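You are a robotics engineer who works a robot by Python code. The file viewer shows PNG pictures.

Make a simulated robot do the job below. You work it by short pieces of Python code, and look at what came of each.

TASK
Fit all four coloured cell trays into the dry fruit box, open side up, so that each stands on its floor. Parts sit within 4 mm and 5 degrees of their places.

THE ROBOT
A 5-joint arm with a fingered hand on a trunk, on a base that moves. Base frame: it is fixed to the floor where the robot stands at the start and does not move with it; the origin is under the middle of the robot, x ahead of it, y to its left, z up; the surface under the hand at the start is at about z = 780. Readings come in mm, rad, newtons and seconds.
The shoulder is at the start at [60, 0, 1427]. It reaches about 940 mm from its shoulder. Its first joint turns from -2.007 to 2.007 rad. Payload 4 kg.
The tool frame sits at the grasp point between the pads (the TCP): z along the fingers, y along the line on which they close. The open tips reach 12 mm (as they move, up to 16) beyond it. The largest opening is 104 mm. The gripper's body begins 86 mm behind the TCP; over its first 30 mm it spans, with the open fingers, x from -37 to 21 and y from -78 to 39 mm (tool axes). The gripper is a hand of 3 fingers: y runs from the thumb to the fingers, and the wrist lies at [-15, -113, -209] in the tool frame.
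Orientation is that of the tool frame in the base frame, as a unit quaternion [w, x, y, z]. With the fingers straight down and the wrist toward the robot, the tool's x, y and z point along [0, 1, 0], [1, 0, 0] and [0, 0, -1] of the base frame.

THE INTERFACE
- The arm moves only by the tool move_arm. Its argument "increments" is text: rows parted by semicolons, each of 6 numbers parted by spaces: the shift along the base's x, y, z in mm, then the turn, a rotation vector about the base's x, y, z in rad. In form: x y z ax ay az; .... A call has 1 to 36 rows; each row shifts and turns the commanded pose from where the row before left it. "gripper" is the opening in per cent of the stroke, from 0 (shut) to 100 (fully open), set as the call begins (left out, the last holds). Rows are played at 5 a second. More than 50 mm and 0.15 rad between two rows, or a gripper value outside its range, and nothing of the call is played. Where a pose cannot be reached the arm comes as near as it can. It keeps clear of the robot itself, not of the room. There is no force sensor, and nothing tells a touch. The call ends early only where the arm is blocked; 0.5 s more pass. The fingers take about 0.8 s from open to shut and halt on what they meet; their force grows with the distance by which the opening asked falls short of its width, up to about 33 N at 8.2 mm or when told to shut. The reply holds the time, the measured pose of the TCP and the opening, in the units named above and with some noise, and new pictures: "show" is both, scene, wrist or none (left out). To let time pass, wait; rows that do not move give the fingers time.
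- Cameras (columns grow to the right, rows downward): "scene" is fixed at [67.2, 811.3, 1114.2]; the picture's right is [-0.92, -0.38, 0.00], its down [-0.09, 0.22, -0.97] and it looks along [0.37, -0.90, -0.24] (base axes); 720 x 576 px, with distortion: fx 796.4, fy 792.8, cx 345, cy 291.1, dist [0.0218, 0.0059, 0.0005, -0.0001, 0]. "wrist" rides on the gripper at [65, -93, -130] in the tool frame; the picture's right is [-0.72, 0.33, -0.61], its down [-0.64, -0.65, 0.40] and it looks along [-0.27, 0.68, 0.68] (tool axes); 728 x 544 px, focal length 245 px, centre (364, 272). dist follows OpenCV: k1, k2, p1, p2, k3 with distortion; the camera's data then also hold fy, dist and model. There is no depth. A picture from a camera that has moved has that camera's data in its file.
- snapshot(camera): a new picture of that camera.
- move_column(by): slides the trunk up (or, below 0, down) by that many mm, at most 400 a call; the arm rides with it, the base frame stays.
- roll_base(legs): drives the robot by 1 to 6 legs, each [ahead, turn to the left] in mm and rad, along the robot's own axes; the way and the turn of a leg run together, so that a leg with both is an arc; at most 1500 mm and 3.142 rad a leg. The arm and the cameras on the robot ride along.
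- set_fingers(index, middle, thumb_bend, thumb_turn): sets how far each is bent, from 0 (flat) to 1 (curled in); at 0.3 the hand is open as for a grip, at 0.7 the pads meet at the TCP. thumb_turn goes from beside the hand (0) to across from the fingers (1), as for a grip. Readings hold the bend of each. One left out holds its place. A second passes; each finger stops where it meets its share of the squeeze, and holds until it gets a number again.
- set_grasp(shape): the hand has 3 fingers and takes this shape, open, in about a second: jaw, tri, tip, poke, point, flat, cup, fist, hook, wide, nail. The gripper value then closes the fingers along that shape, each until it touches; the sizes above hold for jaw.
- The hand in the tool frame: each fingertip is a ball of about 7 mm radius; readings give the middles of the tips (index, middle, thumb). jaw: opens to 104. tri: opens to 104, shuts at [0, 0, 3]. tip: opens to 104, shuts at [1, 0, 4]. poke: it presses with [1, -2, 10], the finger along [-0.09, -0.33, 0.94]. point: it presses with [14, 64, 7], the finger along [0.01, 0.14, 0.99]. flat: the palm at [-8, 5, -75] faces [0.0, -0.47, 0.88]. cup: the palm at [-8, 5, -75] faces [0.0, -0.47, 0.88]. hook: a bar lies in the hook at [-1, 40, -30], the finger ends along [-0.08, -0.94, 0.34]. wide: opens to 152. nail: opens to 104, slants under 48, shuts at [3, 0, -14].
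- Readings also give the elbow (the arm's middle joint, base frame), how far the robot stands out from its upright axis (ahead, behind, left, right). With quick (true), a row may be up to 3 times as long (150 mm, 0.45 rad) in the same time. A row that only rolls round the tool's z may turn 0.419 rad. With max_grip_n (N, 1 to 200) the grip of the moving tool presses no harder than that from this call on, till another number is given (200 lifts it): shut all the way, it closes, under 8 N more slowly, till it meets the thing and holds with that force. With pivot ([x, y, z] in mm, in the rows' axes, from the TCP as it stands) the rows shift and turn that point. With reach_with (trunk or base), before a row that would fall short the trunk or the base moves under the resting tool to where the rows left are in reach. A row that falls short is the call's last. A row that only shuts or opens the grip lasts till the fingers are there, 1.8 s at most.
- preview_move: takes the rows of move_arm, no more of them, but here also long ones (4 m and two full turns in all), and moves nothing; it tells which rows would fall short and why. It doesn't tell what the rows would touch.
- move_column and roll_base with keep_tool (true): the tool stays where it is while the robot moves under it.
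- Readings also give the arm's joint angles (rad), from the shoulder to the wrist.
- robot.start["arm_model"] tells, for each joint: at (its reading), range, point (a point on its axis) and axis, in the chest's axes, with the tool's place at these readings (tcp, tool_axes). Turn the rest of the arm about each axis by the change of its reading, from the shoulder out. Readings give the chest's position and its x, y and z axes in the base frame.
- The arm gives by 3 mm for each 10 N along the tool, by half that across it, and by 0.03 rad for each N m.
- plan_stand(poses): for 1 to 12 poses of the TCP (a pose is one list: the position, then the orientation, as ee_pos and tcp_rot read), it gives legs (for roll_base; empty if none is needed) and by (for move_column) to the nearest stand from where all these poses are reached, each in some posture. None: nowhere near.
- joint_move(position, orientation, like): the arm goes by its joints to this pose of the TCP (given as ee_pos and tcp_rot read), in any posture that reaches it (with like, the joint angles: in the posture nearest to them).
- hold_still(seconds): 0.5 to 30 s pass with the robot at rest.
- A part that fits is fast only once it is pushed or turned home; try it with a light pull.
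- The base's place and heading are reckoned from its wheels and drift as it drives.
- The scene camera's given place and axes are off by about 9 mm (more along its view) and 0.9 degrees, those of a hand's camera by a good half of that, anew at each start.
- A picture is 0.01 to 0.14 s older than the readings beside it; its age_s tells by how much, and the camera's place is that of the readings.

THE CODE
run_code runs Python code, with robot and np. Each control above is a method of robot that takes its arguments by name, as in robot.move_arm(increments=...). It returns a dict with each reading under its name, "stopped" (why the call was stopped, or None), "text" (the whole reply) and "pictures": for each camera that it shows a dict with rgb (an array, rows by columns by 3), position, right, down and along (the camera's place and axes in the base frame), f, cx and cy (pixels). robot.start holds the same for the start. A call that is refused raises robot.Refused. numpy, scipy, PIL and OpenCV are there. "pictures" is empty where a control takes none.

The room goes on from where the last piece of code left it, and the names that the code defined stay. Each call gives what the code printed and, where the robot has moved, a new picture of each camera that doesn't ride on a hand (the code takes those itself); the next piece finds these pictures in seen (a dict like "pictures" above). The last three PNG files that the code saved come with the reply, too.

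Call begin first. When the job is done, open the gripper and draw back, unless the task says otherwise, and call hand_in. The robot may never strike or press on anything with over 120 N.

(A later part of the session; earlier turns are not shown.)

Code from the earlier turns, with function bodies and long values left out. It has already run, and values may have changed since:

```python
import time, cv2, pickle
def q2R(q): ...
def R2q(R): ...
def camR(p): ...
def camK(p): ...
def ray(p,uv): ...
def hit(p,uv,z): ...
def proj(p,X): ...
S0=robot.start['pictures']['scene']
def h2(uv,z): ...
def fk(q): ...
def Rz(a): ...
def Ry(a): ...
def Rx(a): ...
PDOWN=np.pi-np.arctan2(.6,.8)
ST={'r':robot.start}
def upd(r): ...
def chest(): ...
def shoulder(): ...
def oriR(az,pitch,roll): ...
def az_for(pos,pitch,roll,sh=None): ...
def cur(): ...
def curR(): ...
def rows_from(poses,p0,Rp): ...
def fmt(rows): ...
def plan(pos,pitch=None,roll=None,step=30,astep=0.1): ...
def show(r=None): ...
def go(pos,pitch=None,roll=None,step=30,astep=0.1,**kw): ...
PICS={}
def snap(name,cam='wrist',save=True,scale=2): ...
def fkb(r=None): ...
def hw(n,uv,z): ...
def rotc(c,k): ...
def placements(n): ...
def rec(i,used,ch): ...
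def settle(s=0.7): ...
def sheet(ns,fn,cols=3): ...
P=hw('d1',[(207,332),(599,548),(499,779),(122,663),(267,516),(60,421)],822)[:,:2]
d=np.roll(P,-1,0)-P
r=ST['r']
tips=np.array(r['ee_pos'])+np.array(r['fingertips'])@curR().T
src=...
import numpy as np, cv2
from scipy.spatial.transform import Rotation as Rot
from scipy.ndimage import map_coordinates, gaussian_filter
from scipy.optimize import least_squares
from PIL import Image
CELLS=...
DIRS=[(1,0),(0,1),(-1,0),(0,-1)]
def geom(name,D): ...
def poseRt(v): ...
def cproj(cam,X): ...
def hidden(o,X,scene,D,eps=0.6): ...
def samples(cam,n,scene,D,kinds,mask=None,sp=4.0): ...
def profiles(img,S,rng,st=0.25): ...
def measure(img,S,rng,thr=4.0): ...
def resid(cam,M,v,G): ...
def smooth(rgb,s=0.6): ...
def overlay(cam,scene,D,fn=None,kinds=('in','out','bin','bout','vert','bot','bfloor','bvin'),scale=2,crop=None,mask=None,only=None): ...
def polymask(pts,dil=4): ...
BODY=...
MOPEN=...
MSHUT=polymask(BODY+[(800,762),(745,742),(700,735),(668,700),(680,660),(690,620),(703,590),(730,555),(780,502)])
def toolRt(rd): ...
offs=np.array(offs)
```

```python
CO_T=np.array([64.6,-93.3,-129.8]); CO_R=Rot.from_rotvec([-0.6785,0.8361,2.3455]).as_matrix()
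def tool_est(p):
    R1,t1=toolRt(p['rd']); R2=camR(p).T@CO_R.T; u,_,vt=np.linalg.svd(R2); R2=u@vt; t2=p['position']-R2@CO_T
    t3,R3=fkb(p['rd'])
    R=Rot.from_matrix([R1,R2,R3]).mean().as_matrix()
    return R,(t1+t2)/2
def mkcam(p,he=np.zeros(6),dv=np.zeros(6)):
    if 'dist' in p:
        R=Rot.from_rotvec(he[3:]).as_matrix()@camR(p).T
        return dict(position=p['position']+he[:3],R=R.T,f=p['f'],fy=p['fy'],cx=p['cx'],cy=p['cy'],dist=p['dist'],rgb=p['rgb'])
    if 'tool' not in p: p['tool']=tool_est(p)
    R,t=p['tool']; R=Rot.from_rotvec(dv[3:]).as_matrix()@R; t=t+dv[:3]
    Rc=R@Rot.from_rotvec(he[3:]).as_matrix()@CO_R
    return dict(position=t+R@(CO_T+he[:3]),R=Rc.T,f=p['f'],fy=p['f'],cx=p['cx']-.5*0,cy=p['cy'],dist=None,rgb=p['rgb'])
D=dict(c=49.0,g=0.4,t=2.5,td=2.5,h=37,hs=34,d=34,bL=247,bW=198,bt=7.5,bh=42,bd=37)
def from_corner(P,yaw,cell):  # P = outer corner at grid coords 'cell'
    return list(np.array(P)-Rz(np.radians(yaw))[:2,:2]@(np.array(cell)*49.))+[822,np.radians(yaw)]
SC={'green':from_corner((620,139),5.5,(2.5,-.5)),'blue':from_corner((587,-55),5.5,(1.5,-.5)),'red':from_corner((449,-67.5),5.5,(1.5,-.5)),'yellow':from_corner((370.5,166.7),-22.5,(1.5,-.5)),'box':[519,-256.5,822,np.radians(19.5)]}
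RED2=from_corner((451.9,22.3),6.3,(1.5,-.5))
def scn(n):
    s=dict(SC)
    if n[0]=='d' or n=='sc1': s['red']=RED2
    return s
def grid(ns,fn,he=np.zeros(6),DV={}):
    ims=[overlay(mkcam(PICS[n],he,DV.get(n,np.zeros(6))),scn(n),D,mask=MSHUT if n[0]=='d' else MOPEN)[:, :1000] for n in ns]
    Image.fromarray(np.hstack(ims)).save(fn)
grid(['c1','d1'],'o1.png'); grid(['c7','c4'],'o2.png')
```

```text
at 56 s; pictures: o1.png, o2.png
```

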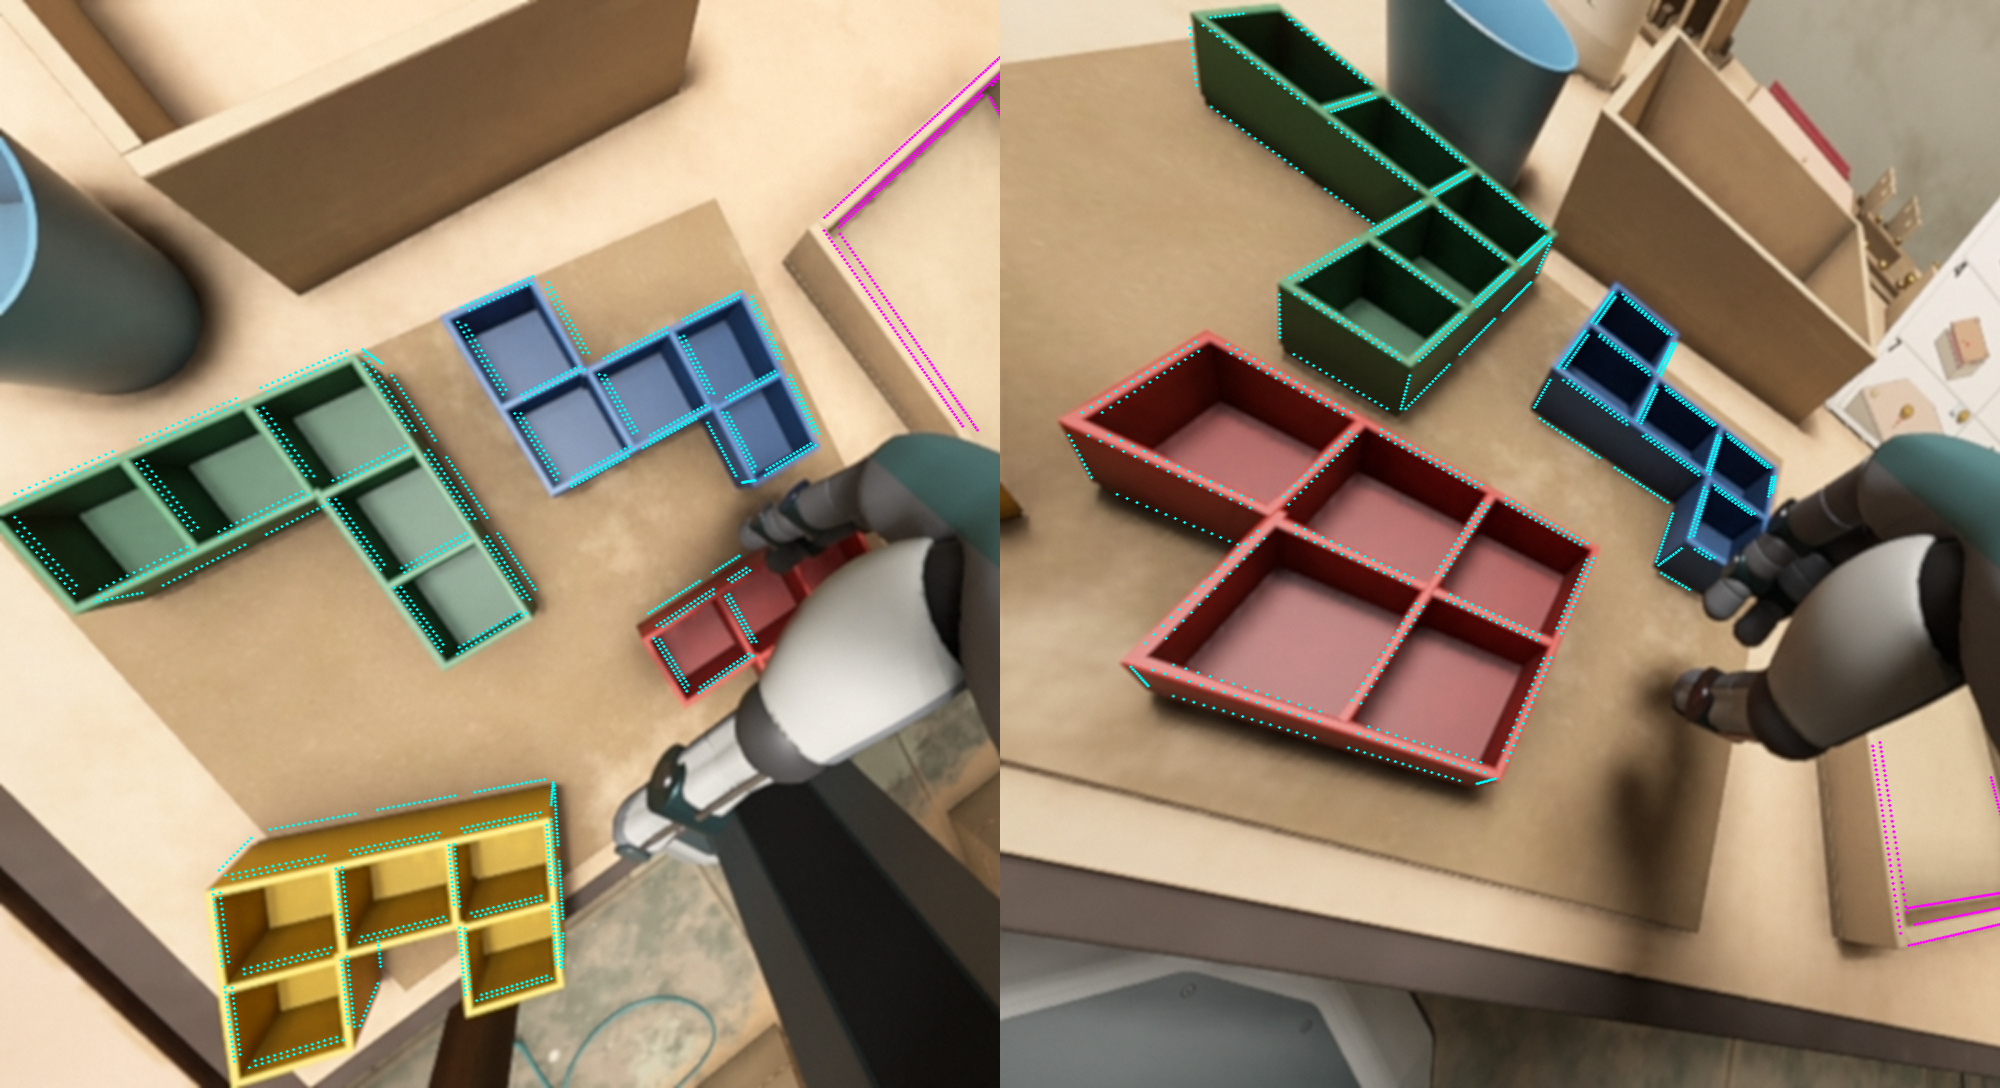

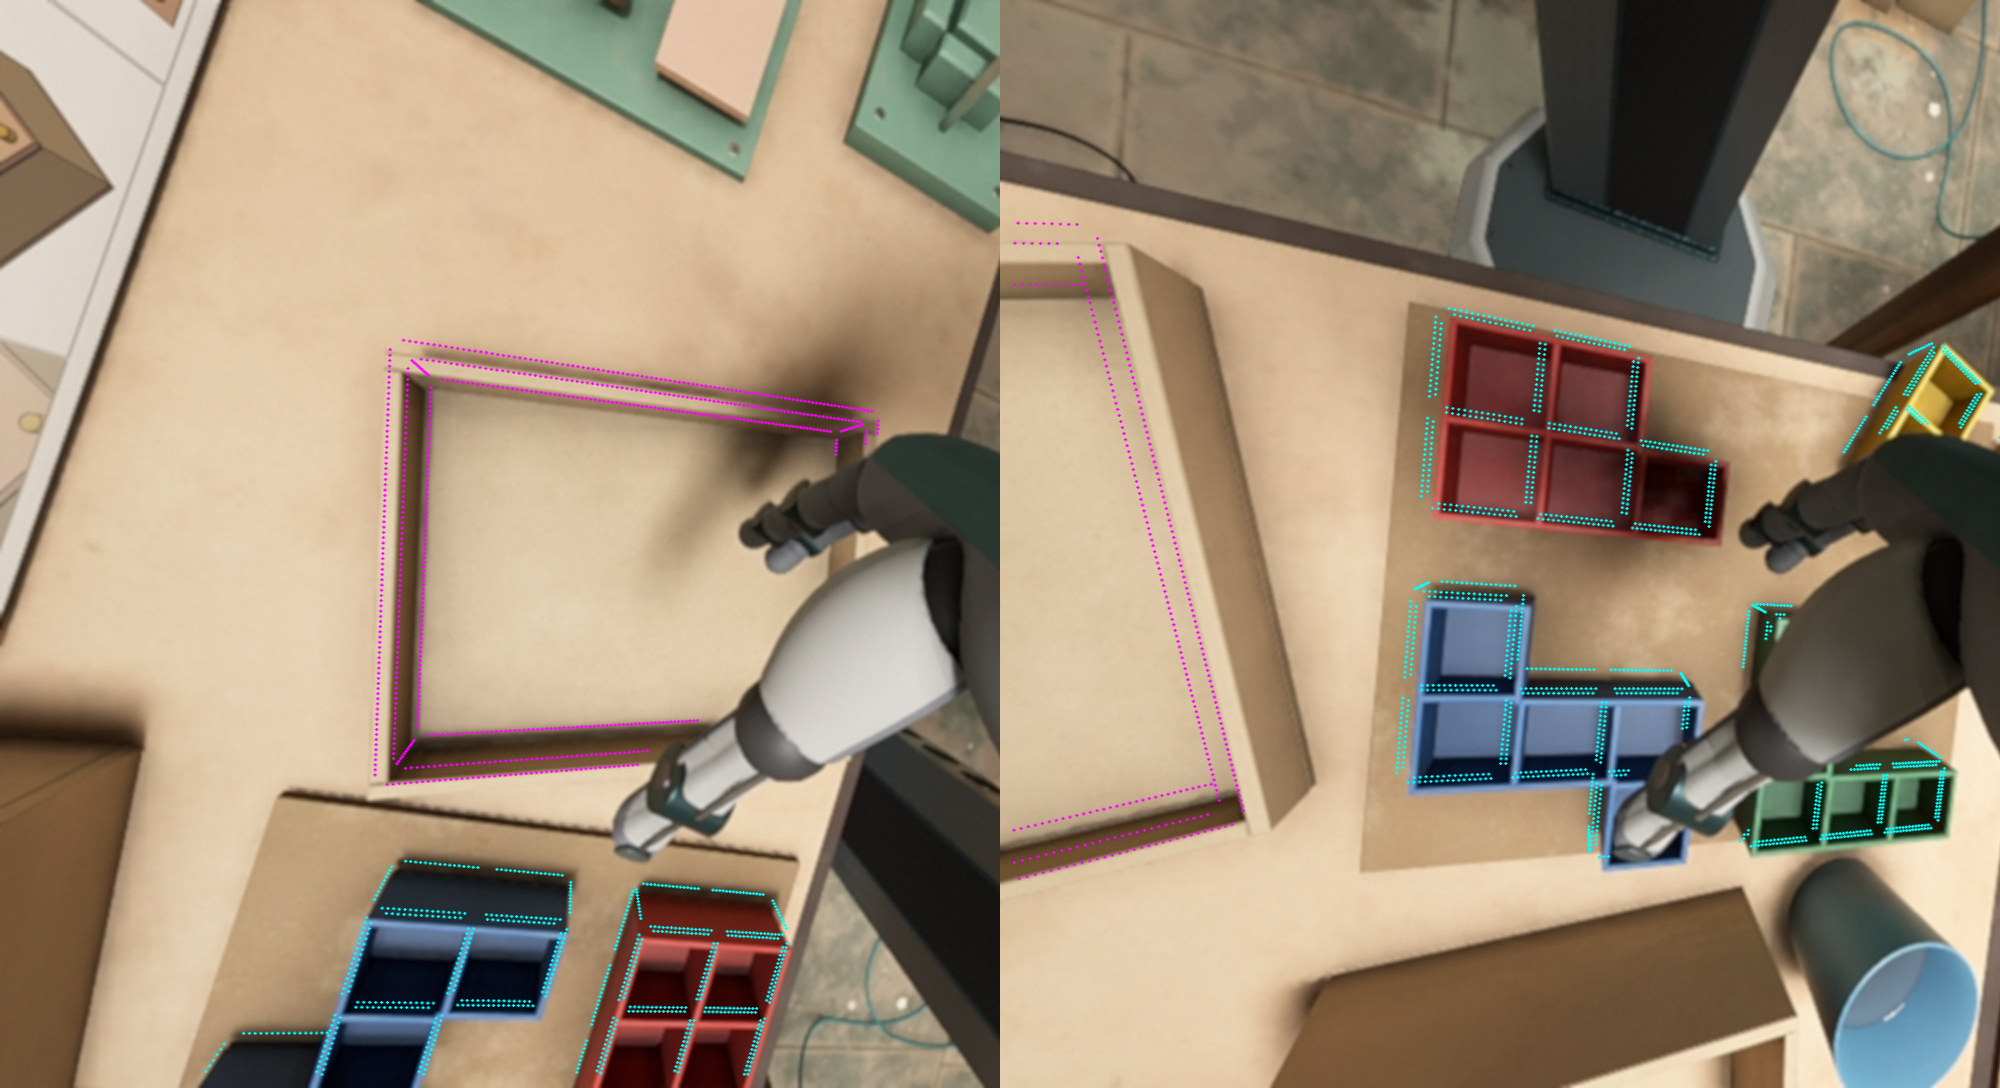

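```python
src2=r'''
def coarse(img,S,R=10):
    """best 2-D image shift of the samples"""
    g=img.sum(2); gy,gx=np.gradient(gaussian_filter(g,0.6)); best=(-1e18,0,0)
    pol=np.isin(S['kind'],['in','bin'])
    sh=np.arange(-R,R+.1,1.0); DX,DY=np.meshgrid(sh,sh); DX=DX.ravel(); DY=DY.ravel()
    u=S['uv'][:,0][None]+DX[:,None]; v=S['uv'][:,1][None]+DY[:,None]
    d=map_coordinates(gx,[v,u],order=1,mode='nearest')*S['nn'][:,0]+map_coordinates(gy,[v,u],order=1,mode='nearest')*S['nn'][:,1]
    d=np.where(pol[None],-d,np.abs(d)*.5); sc=(np.sign(d)*np.sqrt(np.abs(d))).sum(1); i=sc.argmax()
    return np.array([DX[i],DY[i]])
'''
open('fit.py','a').write(src2); exec(src2)
from scipy.sparse import lil_matrix
views=[f'c{i}' for i in range(9)]+[f'd{i}' for i in range(5)]+['w4b']
for n in views: PICS[n]['sm']=smooth(PICS[n]['rgb'])
HE=np.zeros(6); DV={n:np.zeros(6) for n in views}
objs=['green','blue','red','yellow','red2','box']; dk=['c','g','t','td','hs','d','bL','bW','bt','bh','bd']
def pack():
    S=dict(SC,red2=RED2)
    return np.r_[HE,np.concatenate([[S[o][0],S[o][1],S[o][3]] for o in objs]),SC['green'][2],SC['box'][2],[D[k] for k in dk],np.concatenate([DV[n] for n in views])]
def unpack(x):
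    he=x[:6]; S={}
    for i,o in enumerate(objs): S[o]=[x[6+3*i],x[7+3*i],x[25] if o=='box' else x[24],x[8+3*i]]
    d=dict(D); d.update(zip(dk,x[26:26+len(dk)])); b=26+len(dk)
    return he,S,d,{n:x[b+6*i:b+6*i+6] for i,n in enumerate(views)}
D0=dict(D)
def ba(rng,co=0,kinds=('in','out','bin','bout'),dsig=3.0):
    global HE,SC,RED2,D,DV
    Ms=[]
    for n in views:
        cam=mkcam(PICS[n],HE,DV[n]); s=scn(n)
        for o in s:
            S=samples(cam,o,s,D,list(kinds),MSHUT if n[0]=='d' else MOPEN,sp=8)
            if len(S['ei'])<25: continue
            if co: S['uv']=S['uv']+coarse(PICS[n]['sm'],S,co)
            M=measure(PICS[n]['sm'],S,rng); Ms.append((n,'red2' if (o=='red' and n[0]=='d') else o,M))
    def f(x,parts=False):
        he,S,d,dv=unpack(x); G={o:geom(o.rstrip('2'),d) for o in objs}; cams={n:mkcam(PICS[n],he,dv[n]) for n in views}
        r=[resid(cams[n],M,S[o],G[o])*M['w'] for n,o,M in Ms]
        if parts: return r
        r=np.concatenate(r); r=r/(1+(r/0.7)**2)**.25*0.7
        return np.r_[r,np.concatenate([dv[n]/[.7,.7,.7,.002,.002,.002] for n in views]),[(d[k]-D0[k])/dsig for k in dk]]
    x=pack(); sc=np.ones(len(x)); sc[3:6]=.005; sc[8:24:3]=.005
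    for i in range(len(views)): sc[26+len(dk)+6*i+3:26+len(dk)+6*i+6]=.005
    res=least_squares(f,x,x_scale=sc,max_nfev=6)
    HE,S,D,DV=unpack(res.x); RED2=S.pop('red2'); SC=S
    rr=f(res.x,True); print('n',sum(map(len,rr)),'med',np.median(np.abs(np.concatenate(rr))).round(3),'HE',HE[:3],np.degrees(HE[3:]))
    return Ms,rr
t0=time.time()
ba(2,10,dsig=.05); ba(2,4,dsig=.1); Ms,rr=ba(2,dsig=1)
print(time.time()-t0); print({k:round(float(v),2) for k,v in D.items()})
for o,v in dict(SC,red2=RED2).items(): print(o,np.array(v[:3]),np.degrees(v[3]).round(2))
for n in views: print(n,DV[n][:3],DV[n][3:]*1000,[ (o,round(float(np.median(np.abs(r))),2)) for (m,o,M),r in zip(Ms,rr) if m==n])
```

```text
n 5760 med 0.406 HE [ 1.16 -0.66 -2.21] [ 0.06  0.24 -0.43]
n 5873 med 0.266 HE [ 0.26 -0.53 -2.44] [ 0.1   0.36 -0.43]
n 5846 med 0.209 HE [ 0.89 -0.78 -3.59] [ 0.1   0.38 -0.41]
36.080278396606445
{'c': 49.98, 'g': 0.42, 't': 3.34, 'td': 3.45, 'h': 37.0, 'hs': 34.0, 'd': 34.0, 'bL': 250.38, 'bW': 200.22, 'bt': 7.46, 'bh': 42.0, 'bd': 37.0}
green [495.15 155.63 825.73] 5.4
blue [512.89 -33.41 825.73] 5.38
red [373.79 -46.52 825.73] 5.42
yellow [310.64 219.28 825.73] -21.54
box [ 521.41 -251.61  822.91] 19.63
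red2 [375.28  40.69 825.73] 6.51
c0 [-0.07  0.02 -0.59] [0.8  0.14 0.34] [('green', 0.11), ('blue', 0.28), ('red', 0.12), ('yellow', 0.16), ('box', 0.2)]
c1 [-0.05  0.5   0.87] [-4.51 -0.97 -0.88] [('green', 0.17), ('blue', 0.21), ('red', 0.27), ('yellow', 0.22), ('box', 0.52)]
c2 [-0.78 -0.06  0.01] [ 0.17 -0.21  0.2 ] [('green', 0.14), ('blue', 0.15), ('red', 0.13), ('yellow', 0.41), ('box', 0.16)]
c3 [ 0.13 -0.37  0.26] [-0.91 -0.28 -0.45] [('green', 0.3), ('red', 0.12), ('yellow', 0.21), ('box', 0.17)]
c4 [-0.35 -0.06  0.03] [-0.86 -0.    0.14] [('green', 0.34), ('blue', 0.18), ('red', 0.13), ('yellow', 0.42), ('box', 0.16)]
c5 [-0.74 -0.28 -0.28] [-0.44  1.85 -0.31] [('green', 0.23), ('blue', 0.26), ('red', 0.21), ('yellow', 0.15), ('box', 0.18)]
c6 [ 0.35  0.35 -0.3 ] [-0.33 -0.48  0.05] [('blue', 0.24), ('red', 0.3), ('box', 0.16)]
c7 [ 0.27 -0.14  0.12] [ 0.9  -0.56  0.34] [('blue', 0.2), ('red', 0.29), ('box', 0.2)]
c8 [-0.33  0.34 -0.56] [0.43 0.43 0.44] [('blue', 0.28), ('red', 0.29), ('box', 0.17)]
d0 [ 0.22  0.68 -0.39] [ 0.63 -0.01  0.68] [('box', 0.2)]
d1 [ 0.48 -0.14  0.09] [-0.   -0.32  0.21] [('green', 0.37), ('blue', 0.38), ('red2', 0.25), ('box', 0.23)]
d2 [-0.42  0.51  0.44] [0.04 0.5  0.2 ] [('green', 0.18), ('blue', 0.15), ('red2', 0.91), ('box', 0.19)]
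d3 [-0.26 -0.41  0.08] [-0.51  0.11 -0.8 ] [('green', 0.3), ('blue', 0.29), ('red2', 0.21), ('yellow', 0.34), ('box', 0.06)]
d4 [ 0.65 -0.62  0.09] [-0.02 -0.02 -0.43] [('blue', 0.64), ('red2', 0.14), ('yellow', 0.22), ('box', 0.13)]
w4b [ 0.9  -0.33  0.13] [-0.93 -0.88  0.21] [('green', 0.2), ('blue', 0.54), ('red', 0.26), ('yellow', 0.15), ('box', 0.08)]
at 56 s; pictures: none, as the robot has not moved
```

```python
D0.update(c=50,t=3,td=3,bL=251,bW=201)
ba(2,3,dsig=1); ba(1.5,dsig=1); Ms,rr=ba(1.5,dsig=1)
print({k:round(float(v),2) for k,v in D.items()})
for o,v in dict(SC,red2=RED2).items(): print(o,np.array(v[:3]),np.degrees(v[3]).round(2))
for n in views: print(n,DV[n][:3],DV[n][3:]*1000,[ (o,round(float(np.median(np.abs(r))),2)) for (m,o,M),r in zip(Ms,rr) if m==n])
AK=('in','out','bin','bout','vert','bot','bfloor','bvin','floor','bbot','bvout')
overlay(mkcam(PICS['d1'],HE,DV['d1']),scn('d1'),D,'o1.png',AK,scale=4,crop=(0,100,400,420),mask=MSHUT)
overlay(mkcam(PICS['d0'],HE,DV['d0']),scn('d0'),D,'o2.png',AK,scale=3,crop=(100,130,480,544),mask=MSHUT)
Image.fromarray(cv2.resize(S0['rgb'][390:550,150:390],None,fx=6,fy=6,interpolation=cv2.INTER_CUBIC)).save('o3.png')
```

```text
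n 5872 med 0.19 HE [ 0.97 -0.72 -4.21] [ 0.15  0.39 -0.44]
n 5793 med 0.184 HE [ 0.91 -0.64 -4.32] [ 0.18  0.4  -0.44]
n 5795 med 0.182 HE [ 0.9  -0.62 -4.34] [ 0.18  0.4  -0.44]
{'c': 50.06, 'g': 0.38, 't': 3.4, 'td': 3.49, 'h': 37.0, 'hs': 34.0, 'd': 34.0, 'bL': 251.15, 'bW': 201.27, 'bt': 7.53, 'bh': 42.0, 'bd': 37.0}
green [495.2  155.99 825.86] 5.42
blue [513.04 -33.29 825.86] 5.4
red [373.66 -46.44 825.86] 5.4
yellow [310.41 219.7  825.86] -21.51
box [ 521.69 -252.28  822.91] 19.66
red2 [375.29  40.86 825.86] 6.51
c0 [-0.27  0.22 -0.51] [ 0.08 -0.35  0.34] [('green', 0.11), ('blue', 0.22), ('red', 0.09), ('yellow', 0.15), ('box', 0.11)]
c1 [-0.04  0.19 -0.12] [ 0.4  -0.95 -0.17] [('green', 0.15), ('blue', 0.13), ('red', 0.1), ('yellow', 0.17), ('box', 0.13)]
c2 [-0.62  0.35  0.08] [-0.24  0.49  0.28] [('green', 0.12), ('blue', 0.15), ('red', 0.11), ('yellow', 0.42), ('box', 0.17)]
c3 [ 0.2  -0.37  0.23] [-0.45 -0.15 -0.52] [('green', 0.28), ('red', 0.12), ('yellow', 0.19), ('box', 0.15)]
c4 [-0.08  0.17 -0.  ] [-0.45  0.39  0.17] [('green', 0.32), ('blue', 0.16), ('red', 0.14), ('yellow', 0.4), ('box', 0.13)]
c5 [-0.8  -0.38 -0.02] [-0.82  1.1  -0.33] [('green', 0.22), ('blue', 0.23), ('red', 0.2), ('yellow', 0.14), ('box', 0.14)]
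c6 [ 0.35 -0.01 -0.13] [-0.86 -0.71  0.25] [('blue', 0.24), ('red', 0.37), ('box', 0.14)]
c7 [ 0.47 -0.57  0.61] [ 0.28 -0.74  0.06] [('blue', 0.15), ('red', 0.26), ('box', 0.19)]
c8 [-0.36 -0.05 -0.2 ] [-0.6  -0.23  0.17] [('blue', 0.29), ('red', 0.24), ('box', 0.18)]
d0 [ 0.19  0.44 -0.2 ] [ 0.2  -0.24  0.67] [('box', 0.21)]
d1 [ 0.29 -0.1  -0.01] [ 0.07  0.05 -0.4 ] [('green', 0.32), ('blue', 0.4), ('red2', 0.2), ('box', 0.23)]
d2 [-0.4   0.57  0.33] [0.21 0.4  0.38] [('green', 0.18), ('blue', 0.14), ('red2', 0.55), ('box', 0.07)]
d3 [-0.21 -0.07 -0.14] [-0.28  0.09 -0.79] [('green', 0.28), ('blue', 0.29), ('red2', 0.24), ('yellow', 0.39), ('box', 0.06)]
d4 [ 0.48 -0.28 -0.03] [ 0.18 -0.22 -0.35] [('blue', 0.59), ('red2', 0.14), ('yellow', 0.22), ('box', 0.13)]
w4b [ 0.81 -0.11  0.11] [-1.01 -0.62  0.26] [('green', 0.2), ('blue', 0.45), ('red', 0.2), ('yellow', 0.16), ('box', 0.07)]
at 56 s; pictures: o1.png, o2.png, o3.png
```

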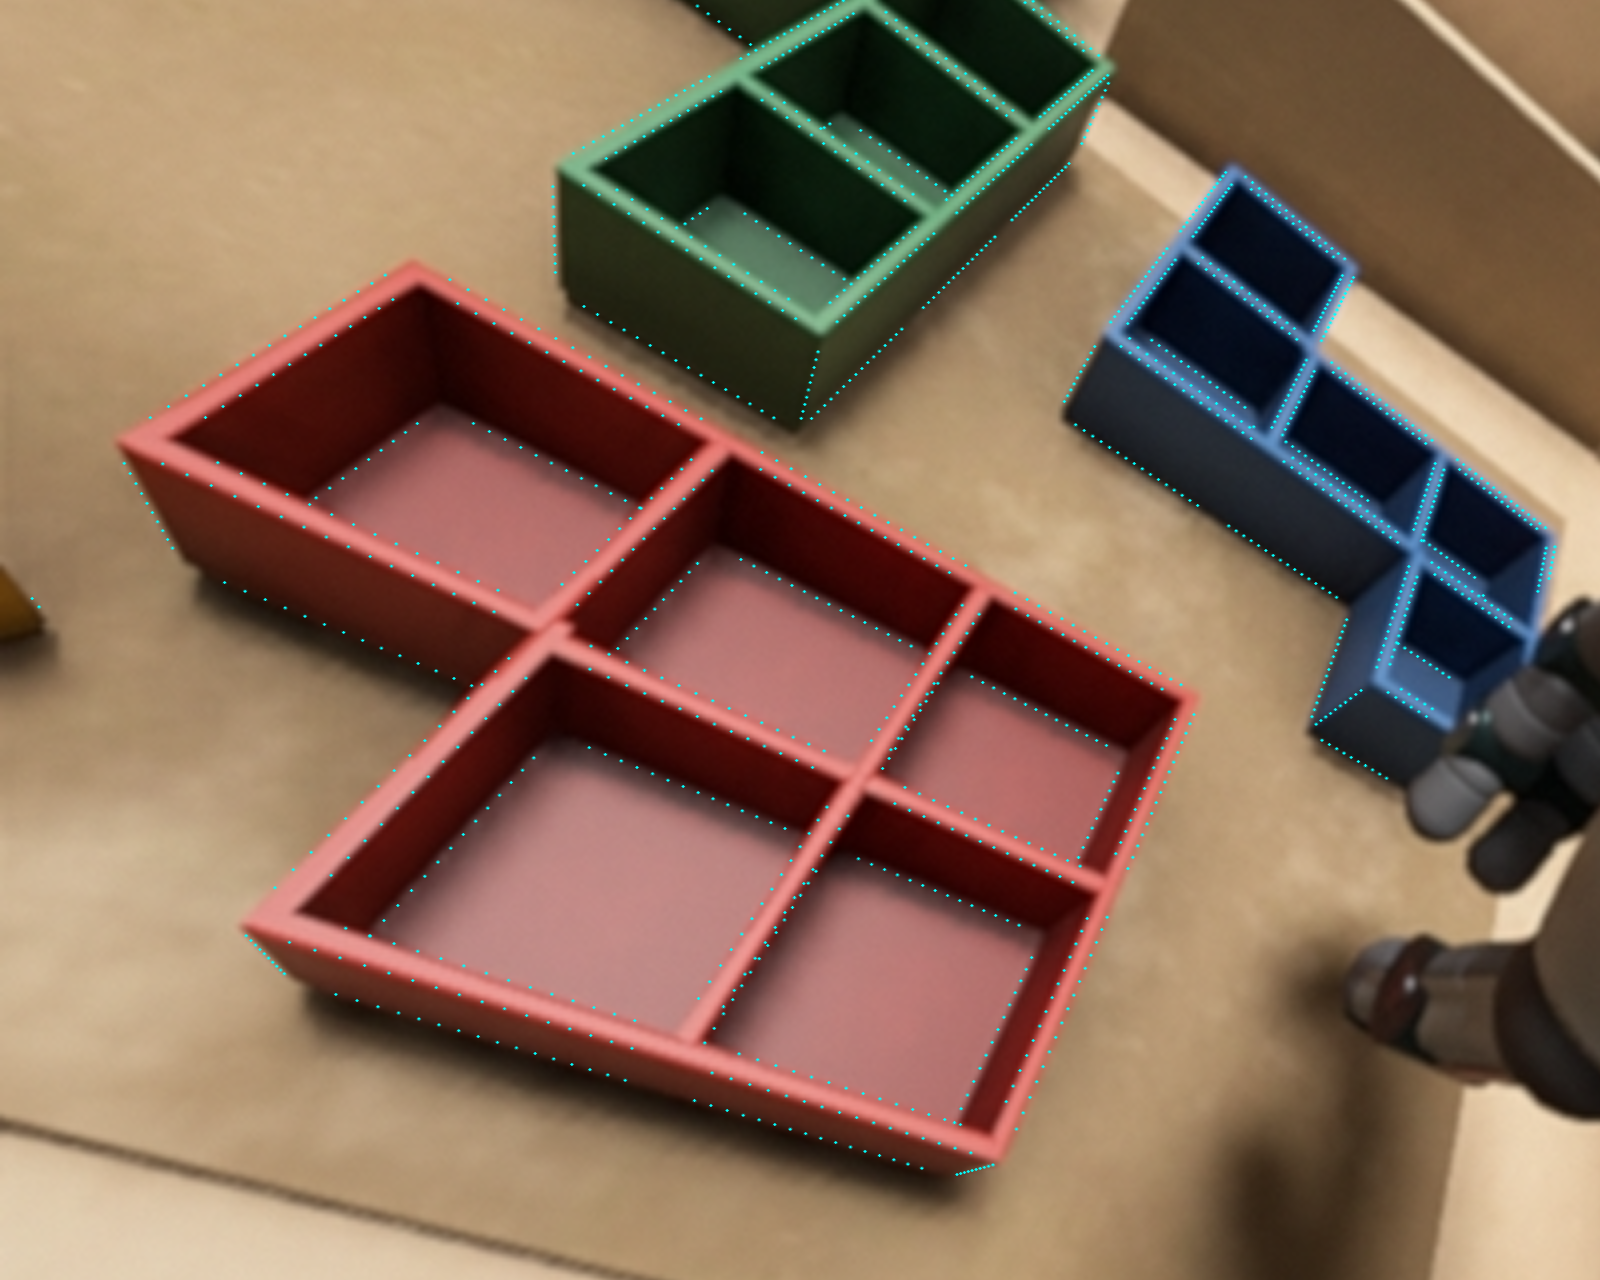

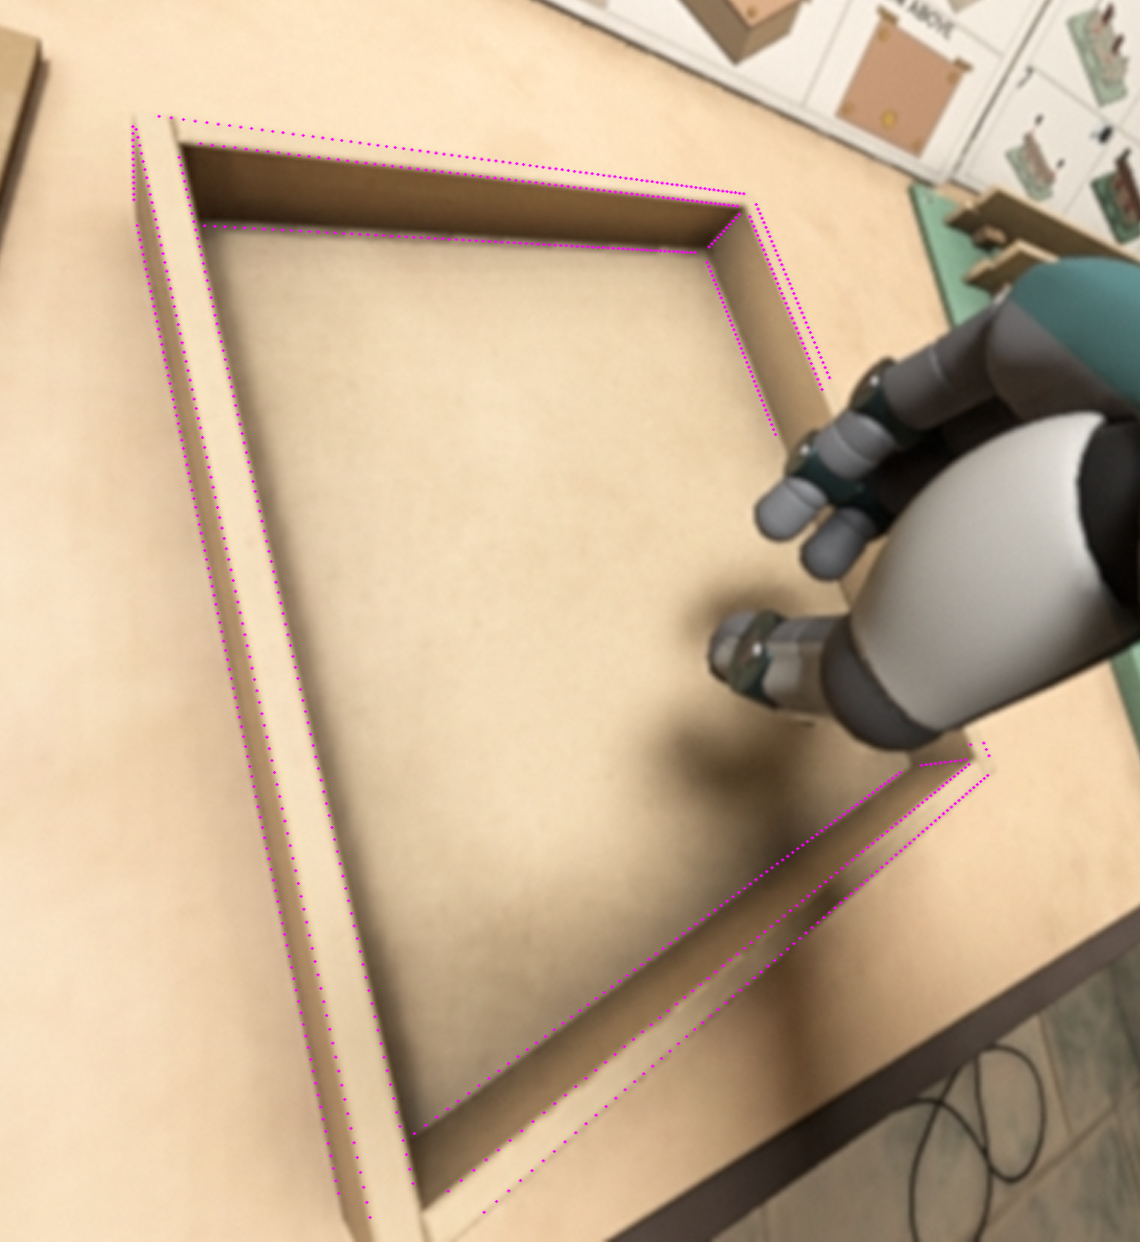

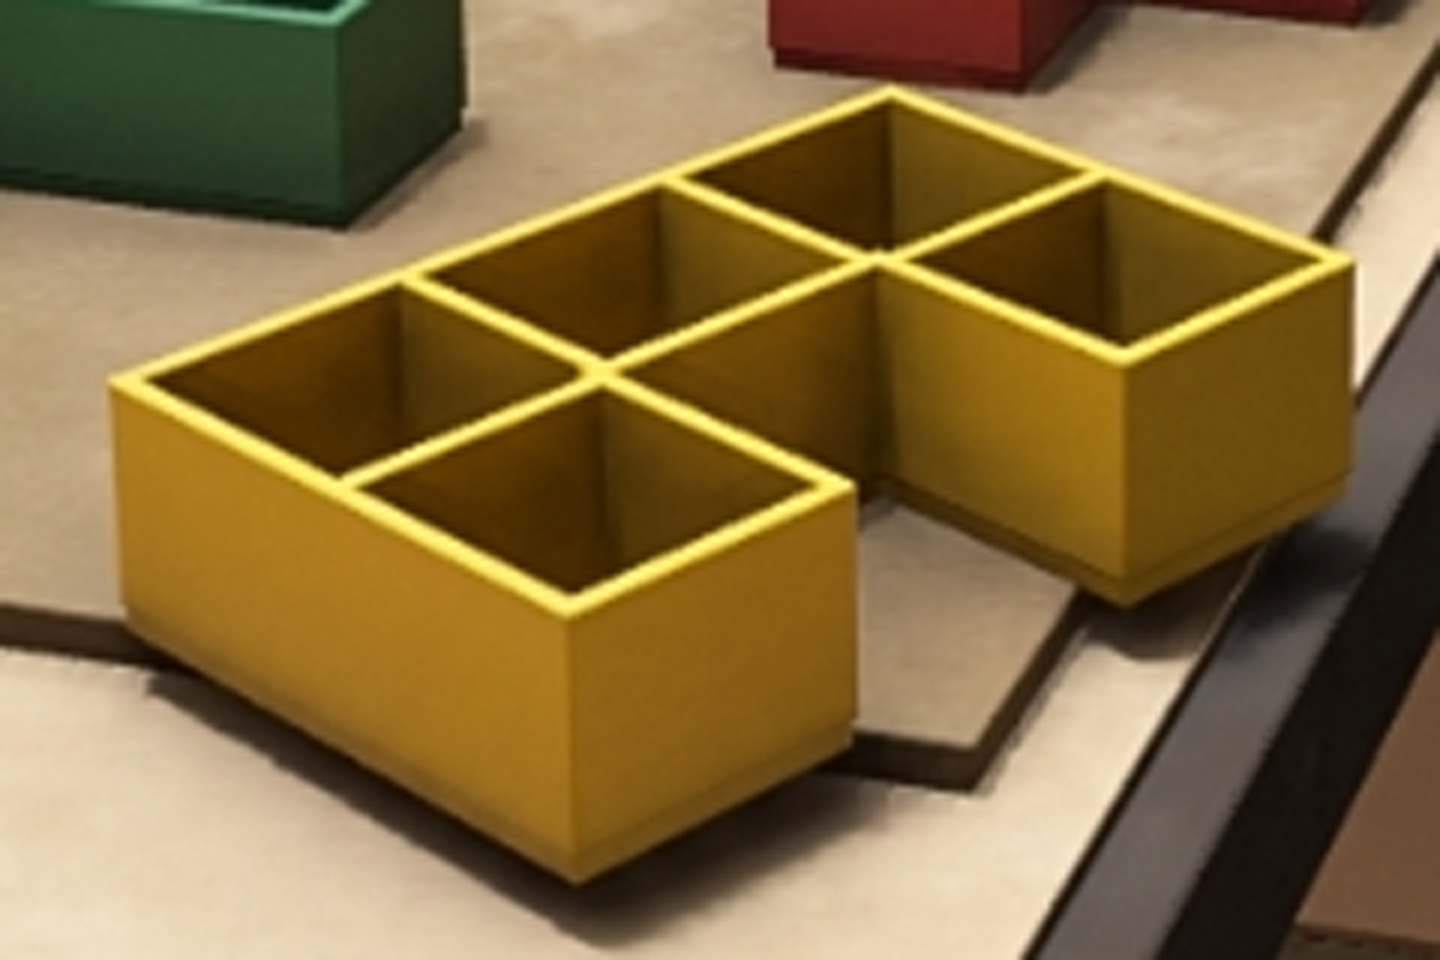

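```python
D.update(hs=36,h=40,d=36); D0.update(D)
Ms,rr=ba(2,kinds=('in','out','bin','bout','vert','bfloor','bvin','floor','bbot'),dsig=2)
print({k:round(float(v),2) for k,v in D.items()})
for o,v in dict(SC,red2=RED2).items(): print(o,np.array(v[:3]),np.degrees(v[3]).round(2))
# scene camera
HS=np.zeros(6); S0=dict(S0); S0['sm']=smooth(S0['rgb'])
for it,(co,rg) in enumerate([(16,2),(4,2),(0,2),(0,1.5)]):
    cam=mkcam(S0,HS); MM=[]
    for o in SC:
        S=samples(cam,o,SC,D,['in','out','bin','bout','vert','bvout','bvin'])
        if co: S['uv']=S['uv']+coarse(S0['sm'],S,co)
        MM.append((o,measure(S0['sm'],S,rg)))
    f=lambda x: np.concatenate([resid(mkcam(S0,x),M,SC[o],geom(o,D))*M['w'] for o,M in MM])
    res=least_squares(f,HS,loss='soft_l1',f_scale=.5,x_scale=[1,1,1,.002,.002,.002]); HS=res.x
    print(HS[:3],np.degrees(HS[3:]),np.median(np.abs(res.fun)))
overlay(mkcam(S0,HS),SC,D,'o1.png',AK,scale=3,crop=(0,260,450,560))
def ortho(n,z,x0,x1,y0,y1,res,mask=MOPEN):
    cam=mkcam(PICS[n],HE,DV.get(n,np.zeros(6))); xs=np.arange(x1,x0,-res); ys=np.arange(y1,y0,-res)
    X,Y=np.meshgrid(xs,ys,indexing='ij'); P=np.c_[X.ravel(),Y.ravel(),np.full(X.size,z)]
    uv=cproj(cam,P).astype(np.float32).reshape(*X.shape,2); im=cam['rgb'].copy()
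    if mask is not None: im[mask]=0
    out=cv2.remap(im,uv[...,0],uv[...,1],cv2.INTER_LINEAR)
    return out
def gridlines(im,x0,x1,y0,y1,res,st=500):
    im=im.copy()
    for x in range(int(np.ceil(x0/st))*st,x1,st): r=int((x1-x)/res); cv2.line(im,(0,r),(im.shape[1],r),(255,255,0),1); cv2.putText(im,f'x{x}',(2,r-3),0,.4,(255,255,0))
    for y in range(int(np.ceil(y0/st))*st,y1,st): c=int((y1-y)/res); cv2.line(im,(c,0),(c,im.shape[0]),(255,255,0),1); cv2.putText(im,f'y{y}',(c+2,12),0,.4,(255,255,0))
    return im
ext=(-1800,800,-2000,1600,5)
ims=[gridlines(ortho(n,0,*ext),*ext) for n in ['w1','c2','c4','c8']]
Image.fromarray(np.vstack([np.hstack(ims[:2]),np.hstack(ims[2:])])).save('o2.png')
```

```text
n 8062 med 0.187 HE [ 1.01 -0.62 -4.43] [ 0.19  0.39 -0.44]
{'c': 50.06, 'g': 0.44, 't': 3.28, 'td': 3.41, 'h': 40.0, 'hs': 35.97, 'd': 32.53, 'bL': 251.17, 'bW': 201.38, 'bt': 7.53, 'bh': 42.12, 'bd': 34.63}
green [495.26 156.1  825.87] 5.41
blue [513.12 -33.24 825.87] 5.4
red [373.64 -46.42 825.87] 5.41
yellow [310.4  219.77 825.87] -21.53
box [ 521.71 -252.33  822.96] 19.63
red2 [375.2   40.91 825.87] 6.48
[-8.18  8.99  2.11] [ 0.11 -0.13 -0.4 ] 0.3860612253664271
[-6.69 11.24 -0.17] [-0.16 -0.06 -0.53] 0.2834911824166896
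[-6.5  11.21 -0.5 ] [-0.18 -0.06 -0.54] 0.2805334267349857
[-6.41 11.32 -0.49] [-0.18 -0.06 -0.54] 0.2797690726086272
at 56 s; pictures: o1.png, o2.png
```

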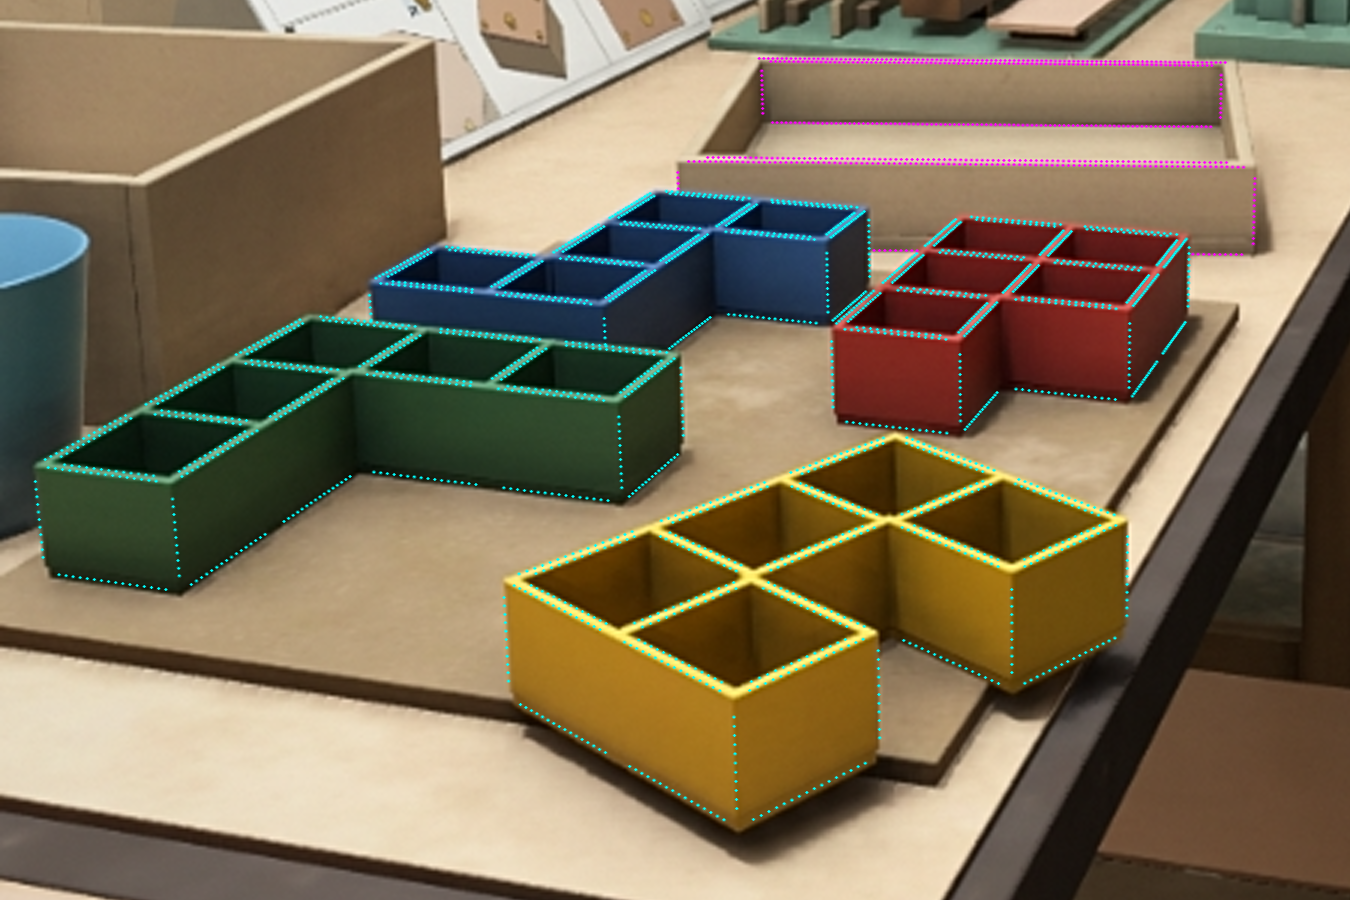

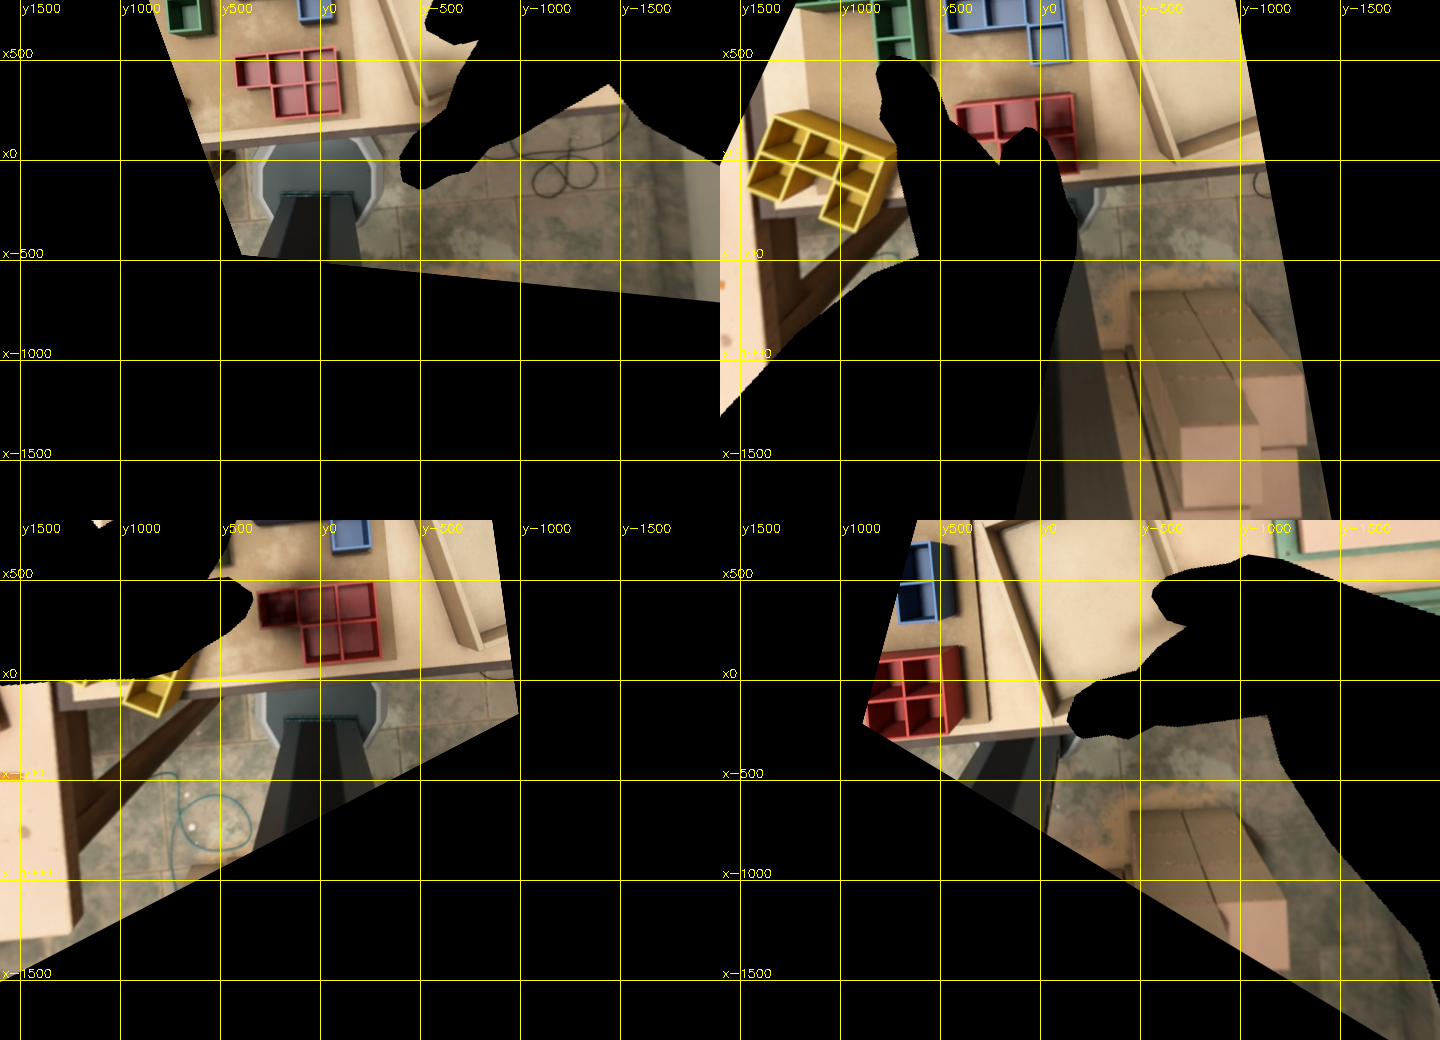

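```python
go((380,200,1000),PDOWN,0)
go((330,150,1020),np.pi,0); settle(); show(); snap('f1',save=False)
go((350,-200,1020),np.pi,0)
go((120,-420,1020),np.pi,0); settle(); show(); snap('f2',save=False)
go((120,-420,1020),np.pi,2.0,astep=.14); settle(); show(); snap('f3',save=False)
go((120,-420,1020),np.pi,0,astep=.14)
go((350,-200,1020),np.pi,0); settle(); show()
ext=(-1000,1000,-1600,1000,4)
ims=[gridlines(ortho(n,0,*ext,mask=MSHUT),*ext,st=250) for n in ['f1','f2','f3']]+[gridlines(ortho('c4',780,*ext,mask=MOPEN),*ext,st=250)]
Image.fromarray(np.vstack([np.hstack(ims[:2]),np.hstack(ims[2:])])).save('o2.png')
sheet(['f1','f2','f3'],'o1.png',2)
```

```text
t 59.7 pos [332.0, 150.1, 1021.2] pitch 3.134 roll -0.003 q [-0.456, 0.895, 0.0, 2.194, 0.0, 0.045, -0.003] gap 20.1 chest [-0.3, -0.3, 1427.0] base [2.5, 4.6, 0.0]
t 65.9 pos [118.2, -418.7, 1017.8] pitch 3.140 roll -0.005 q [1.464, 1.005, 0.0, 1.803, 0.0, 0.332, -0.005] gap 20.1 chest [-0.5, -0.7, 1427.0] base [2.5, 4.6, 0.0]
t 69.9 pos [121.5, -420.0, 1020.5] pitch 3.133 roll 2.000 q [1.487, 0.935, 0.0, 2.032, 0.0, 0.166, 2.0] gap 20.1 chest [-0.4, -0.6, 1427.0] base [2.5, 4.6, 0.0]
t 76.8 pos [351.1, -198.5, 1020.1] pitch 3.138 roll -0.002 q [0.642, 0.927, 0.0, 2.056, 0.0, 0.155, -0.002] gap 20.1 chest [-0.3, -0.6, 1427.0] base [2.5, 4.6, 0.0]
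at 77 s; pictures: scene, o2.png, o1.png
```

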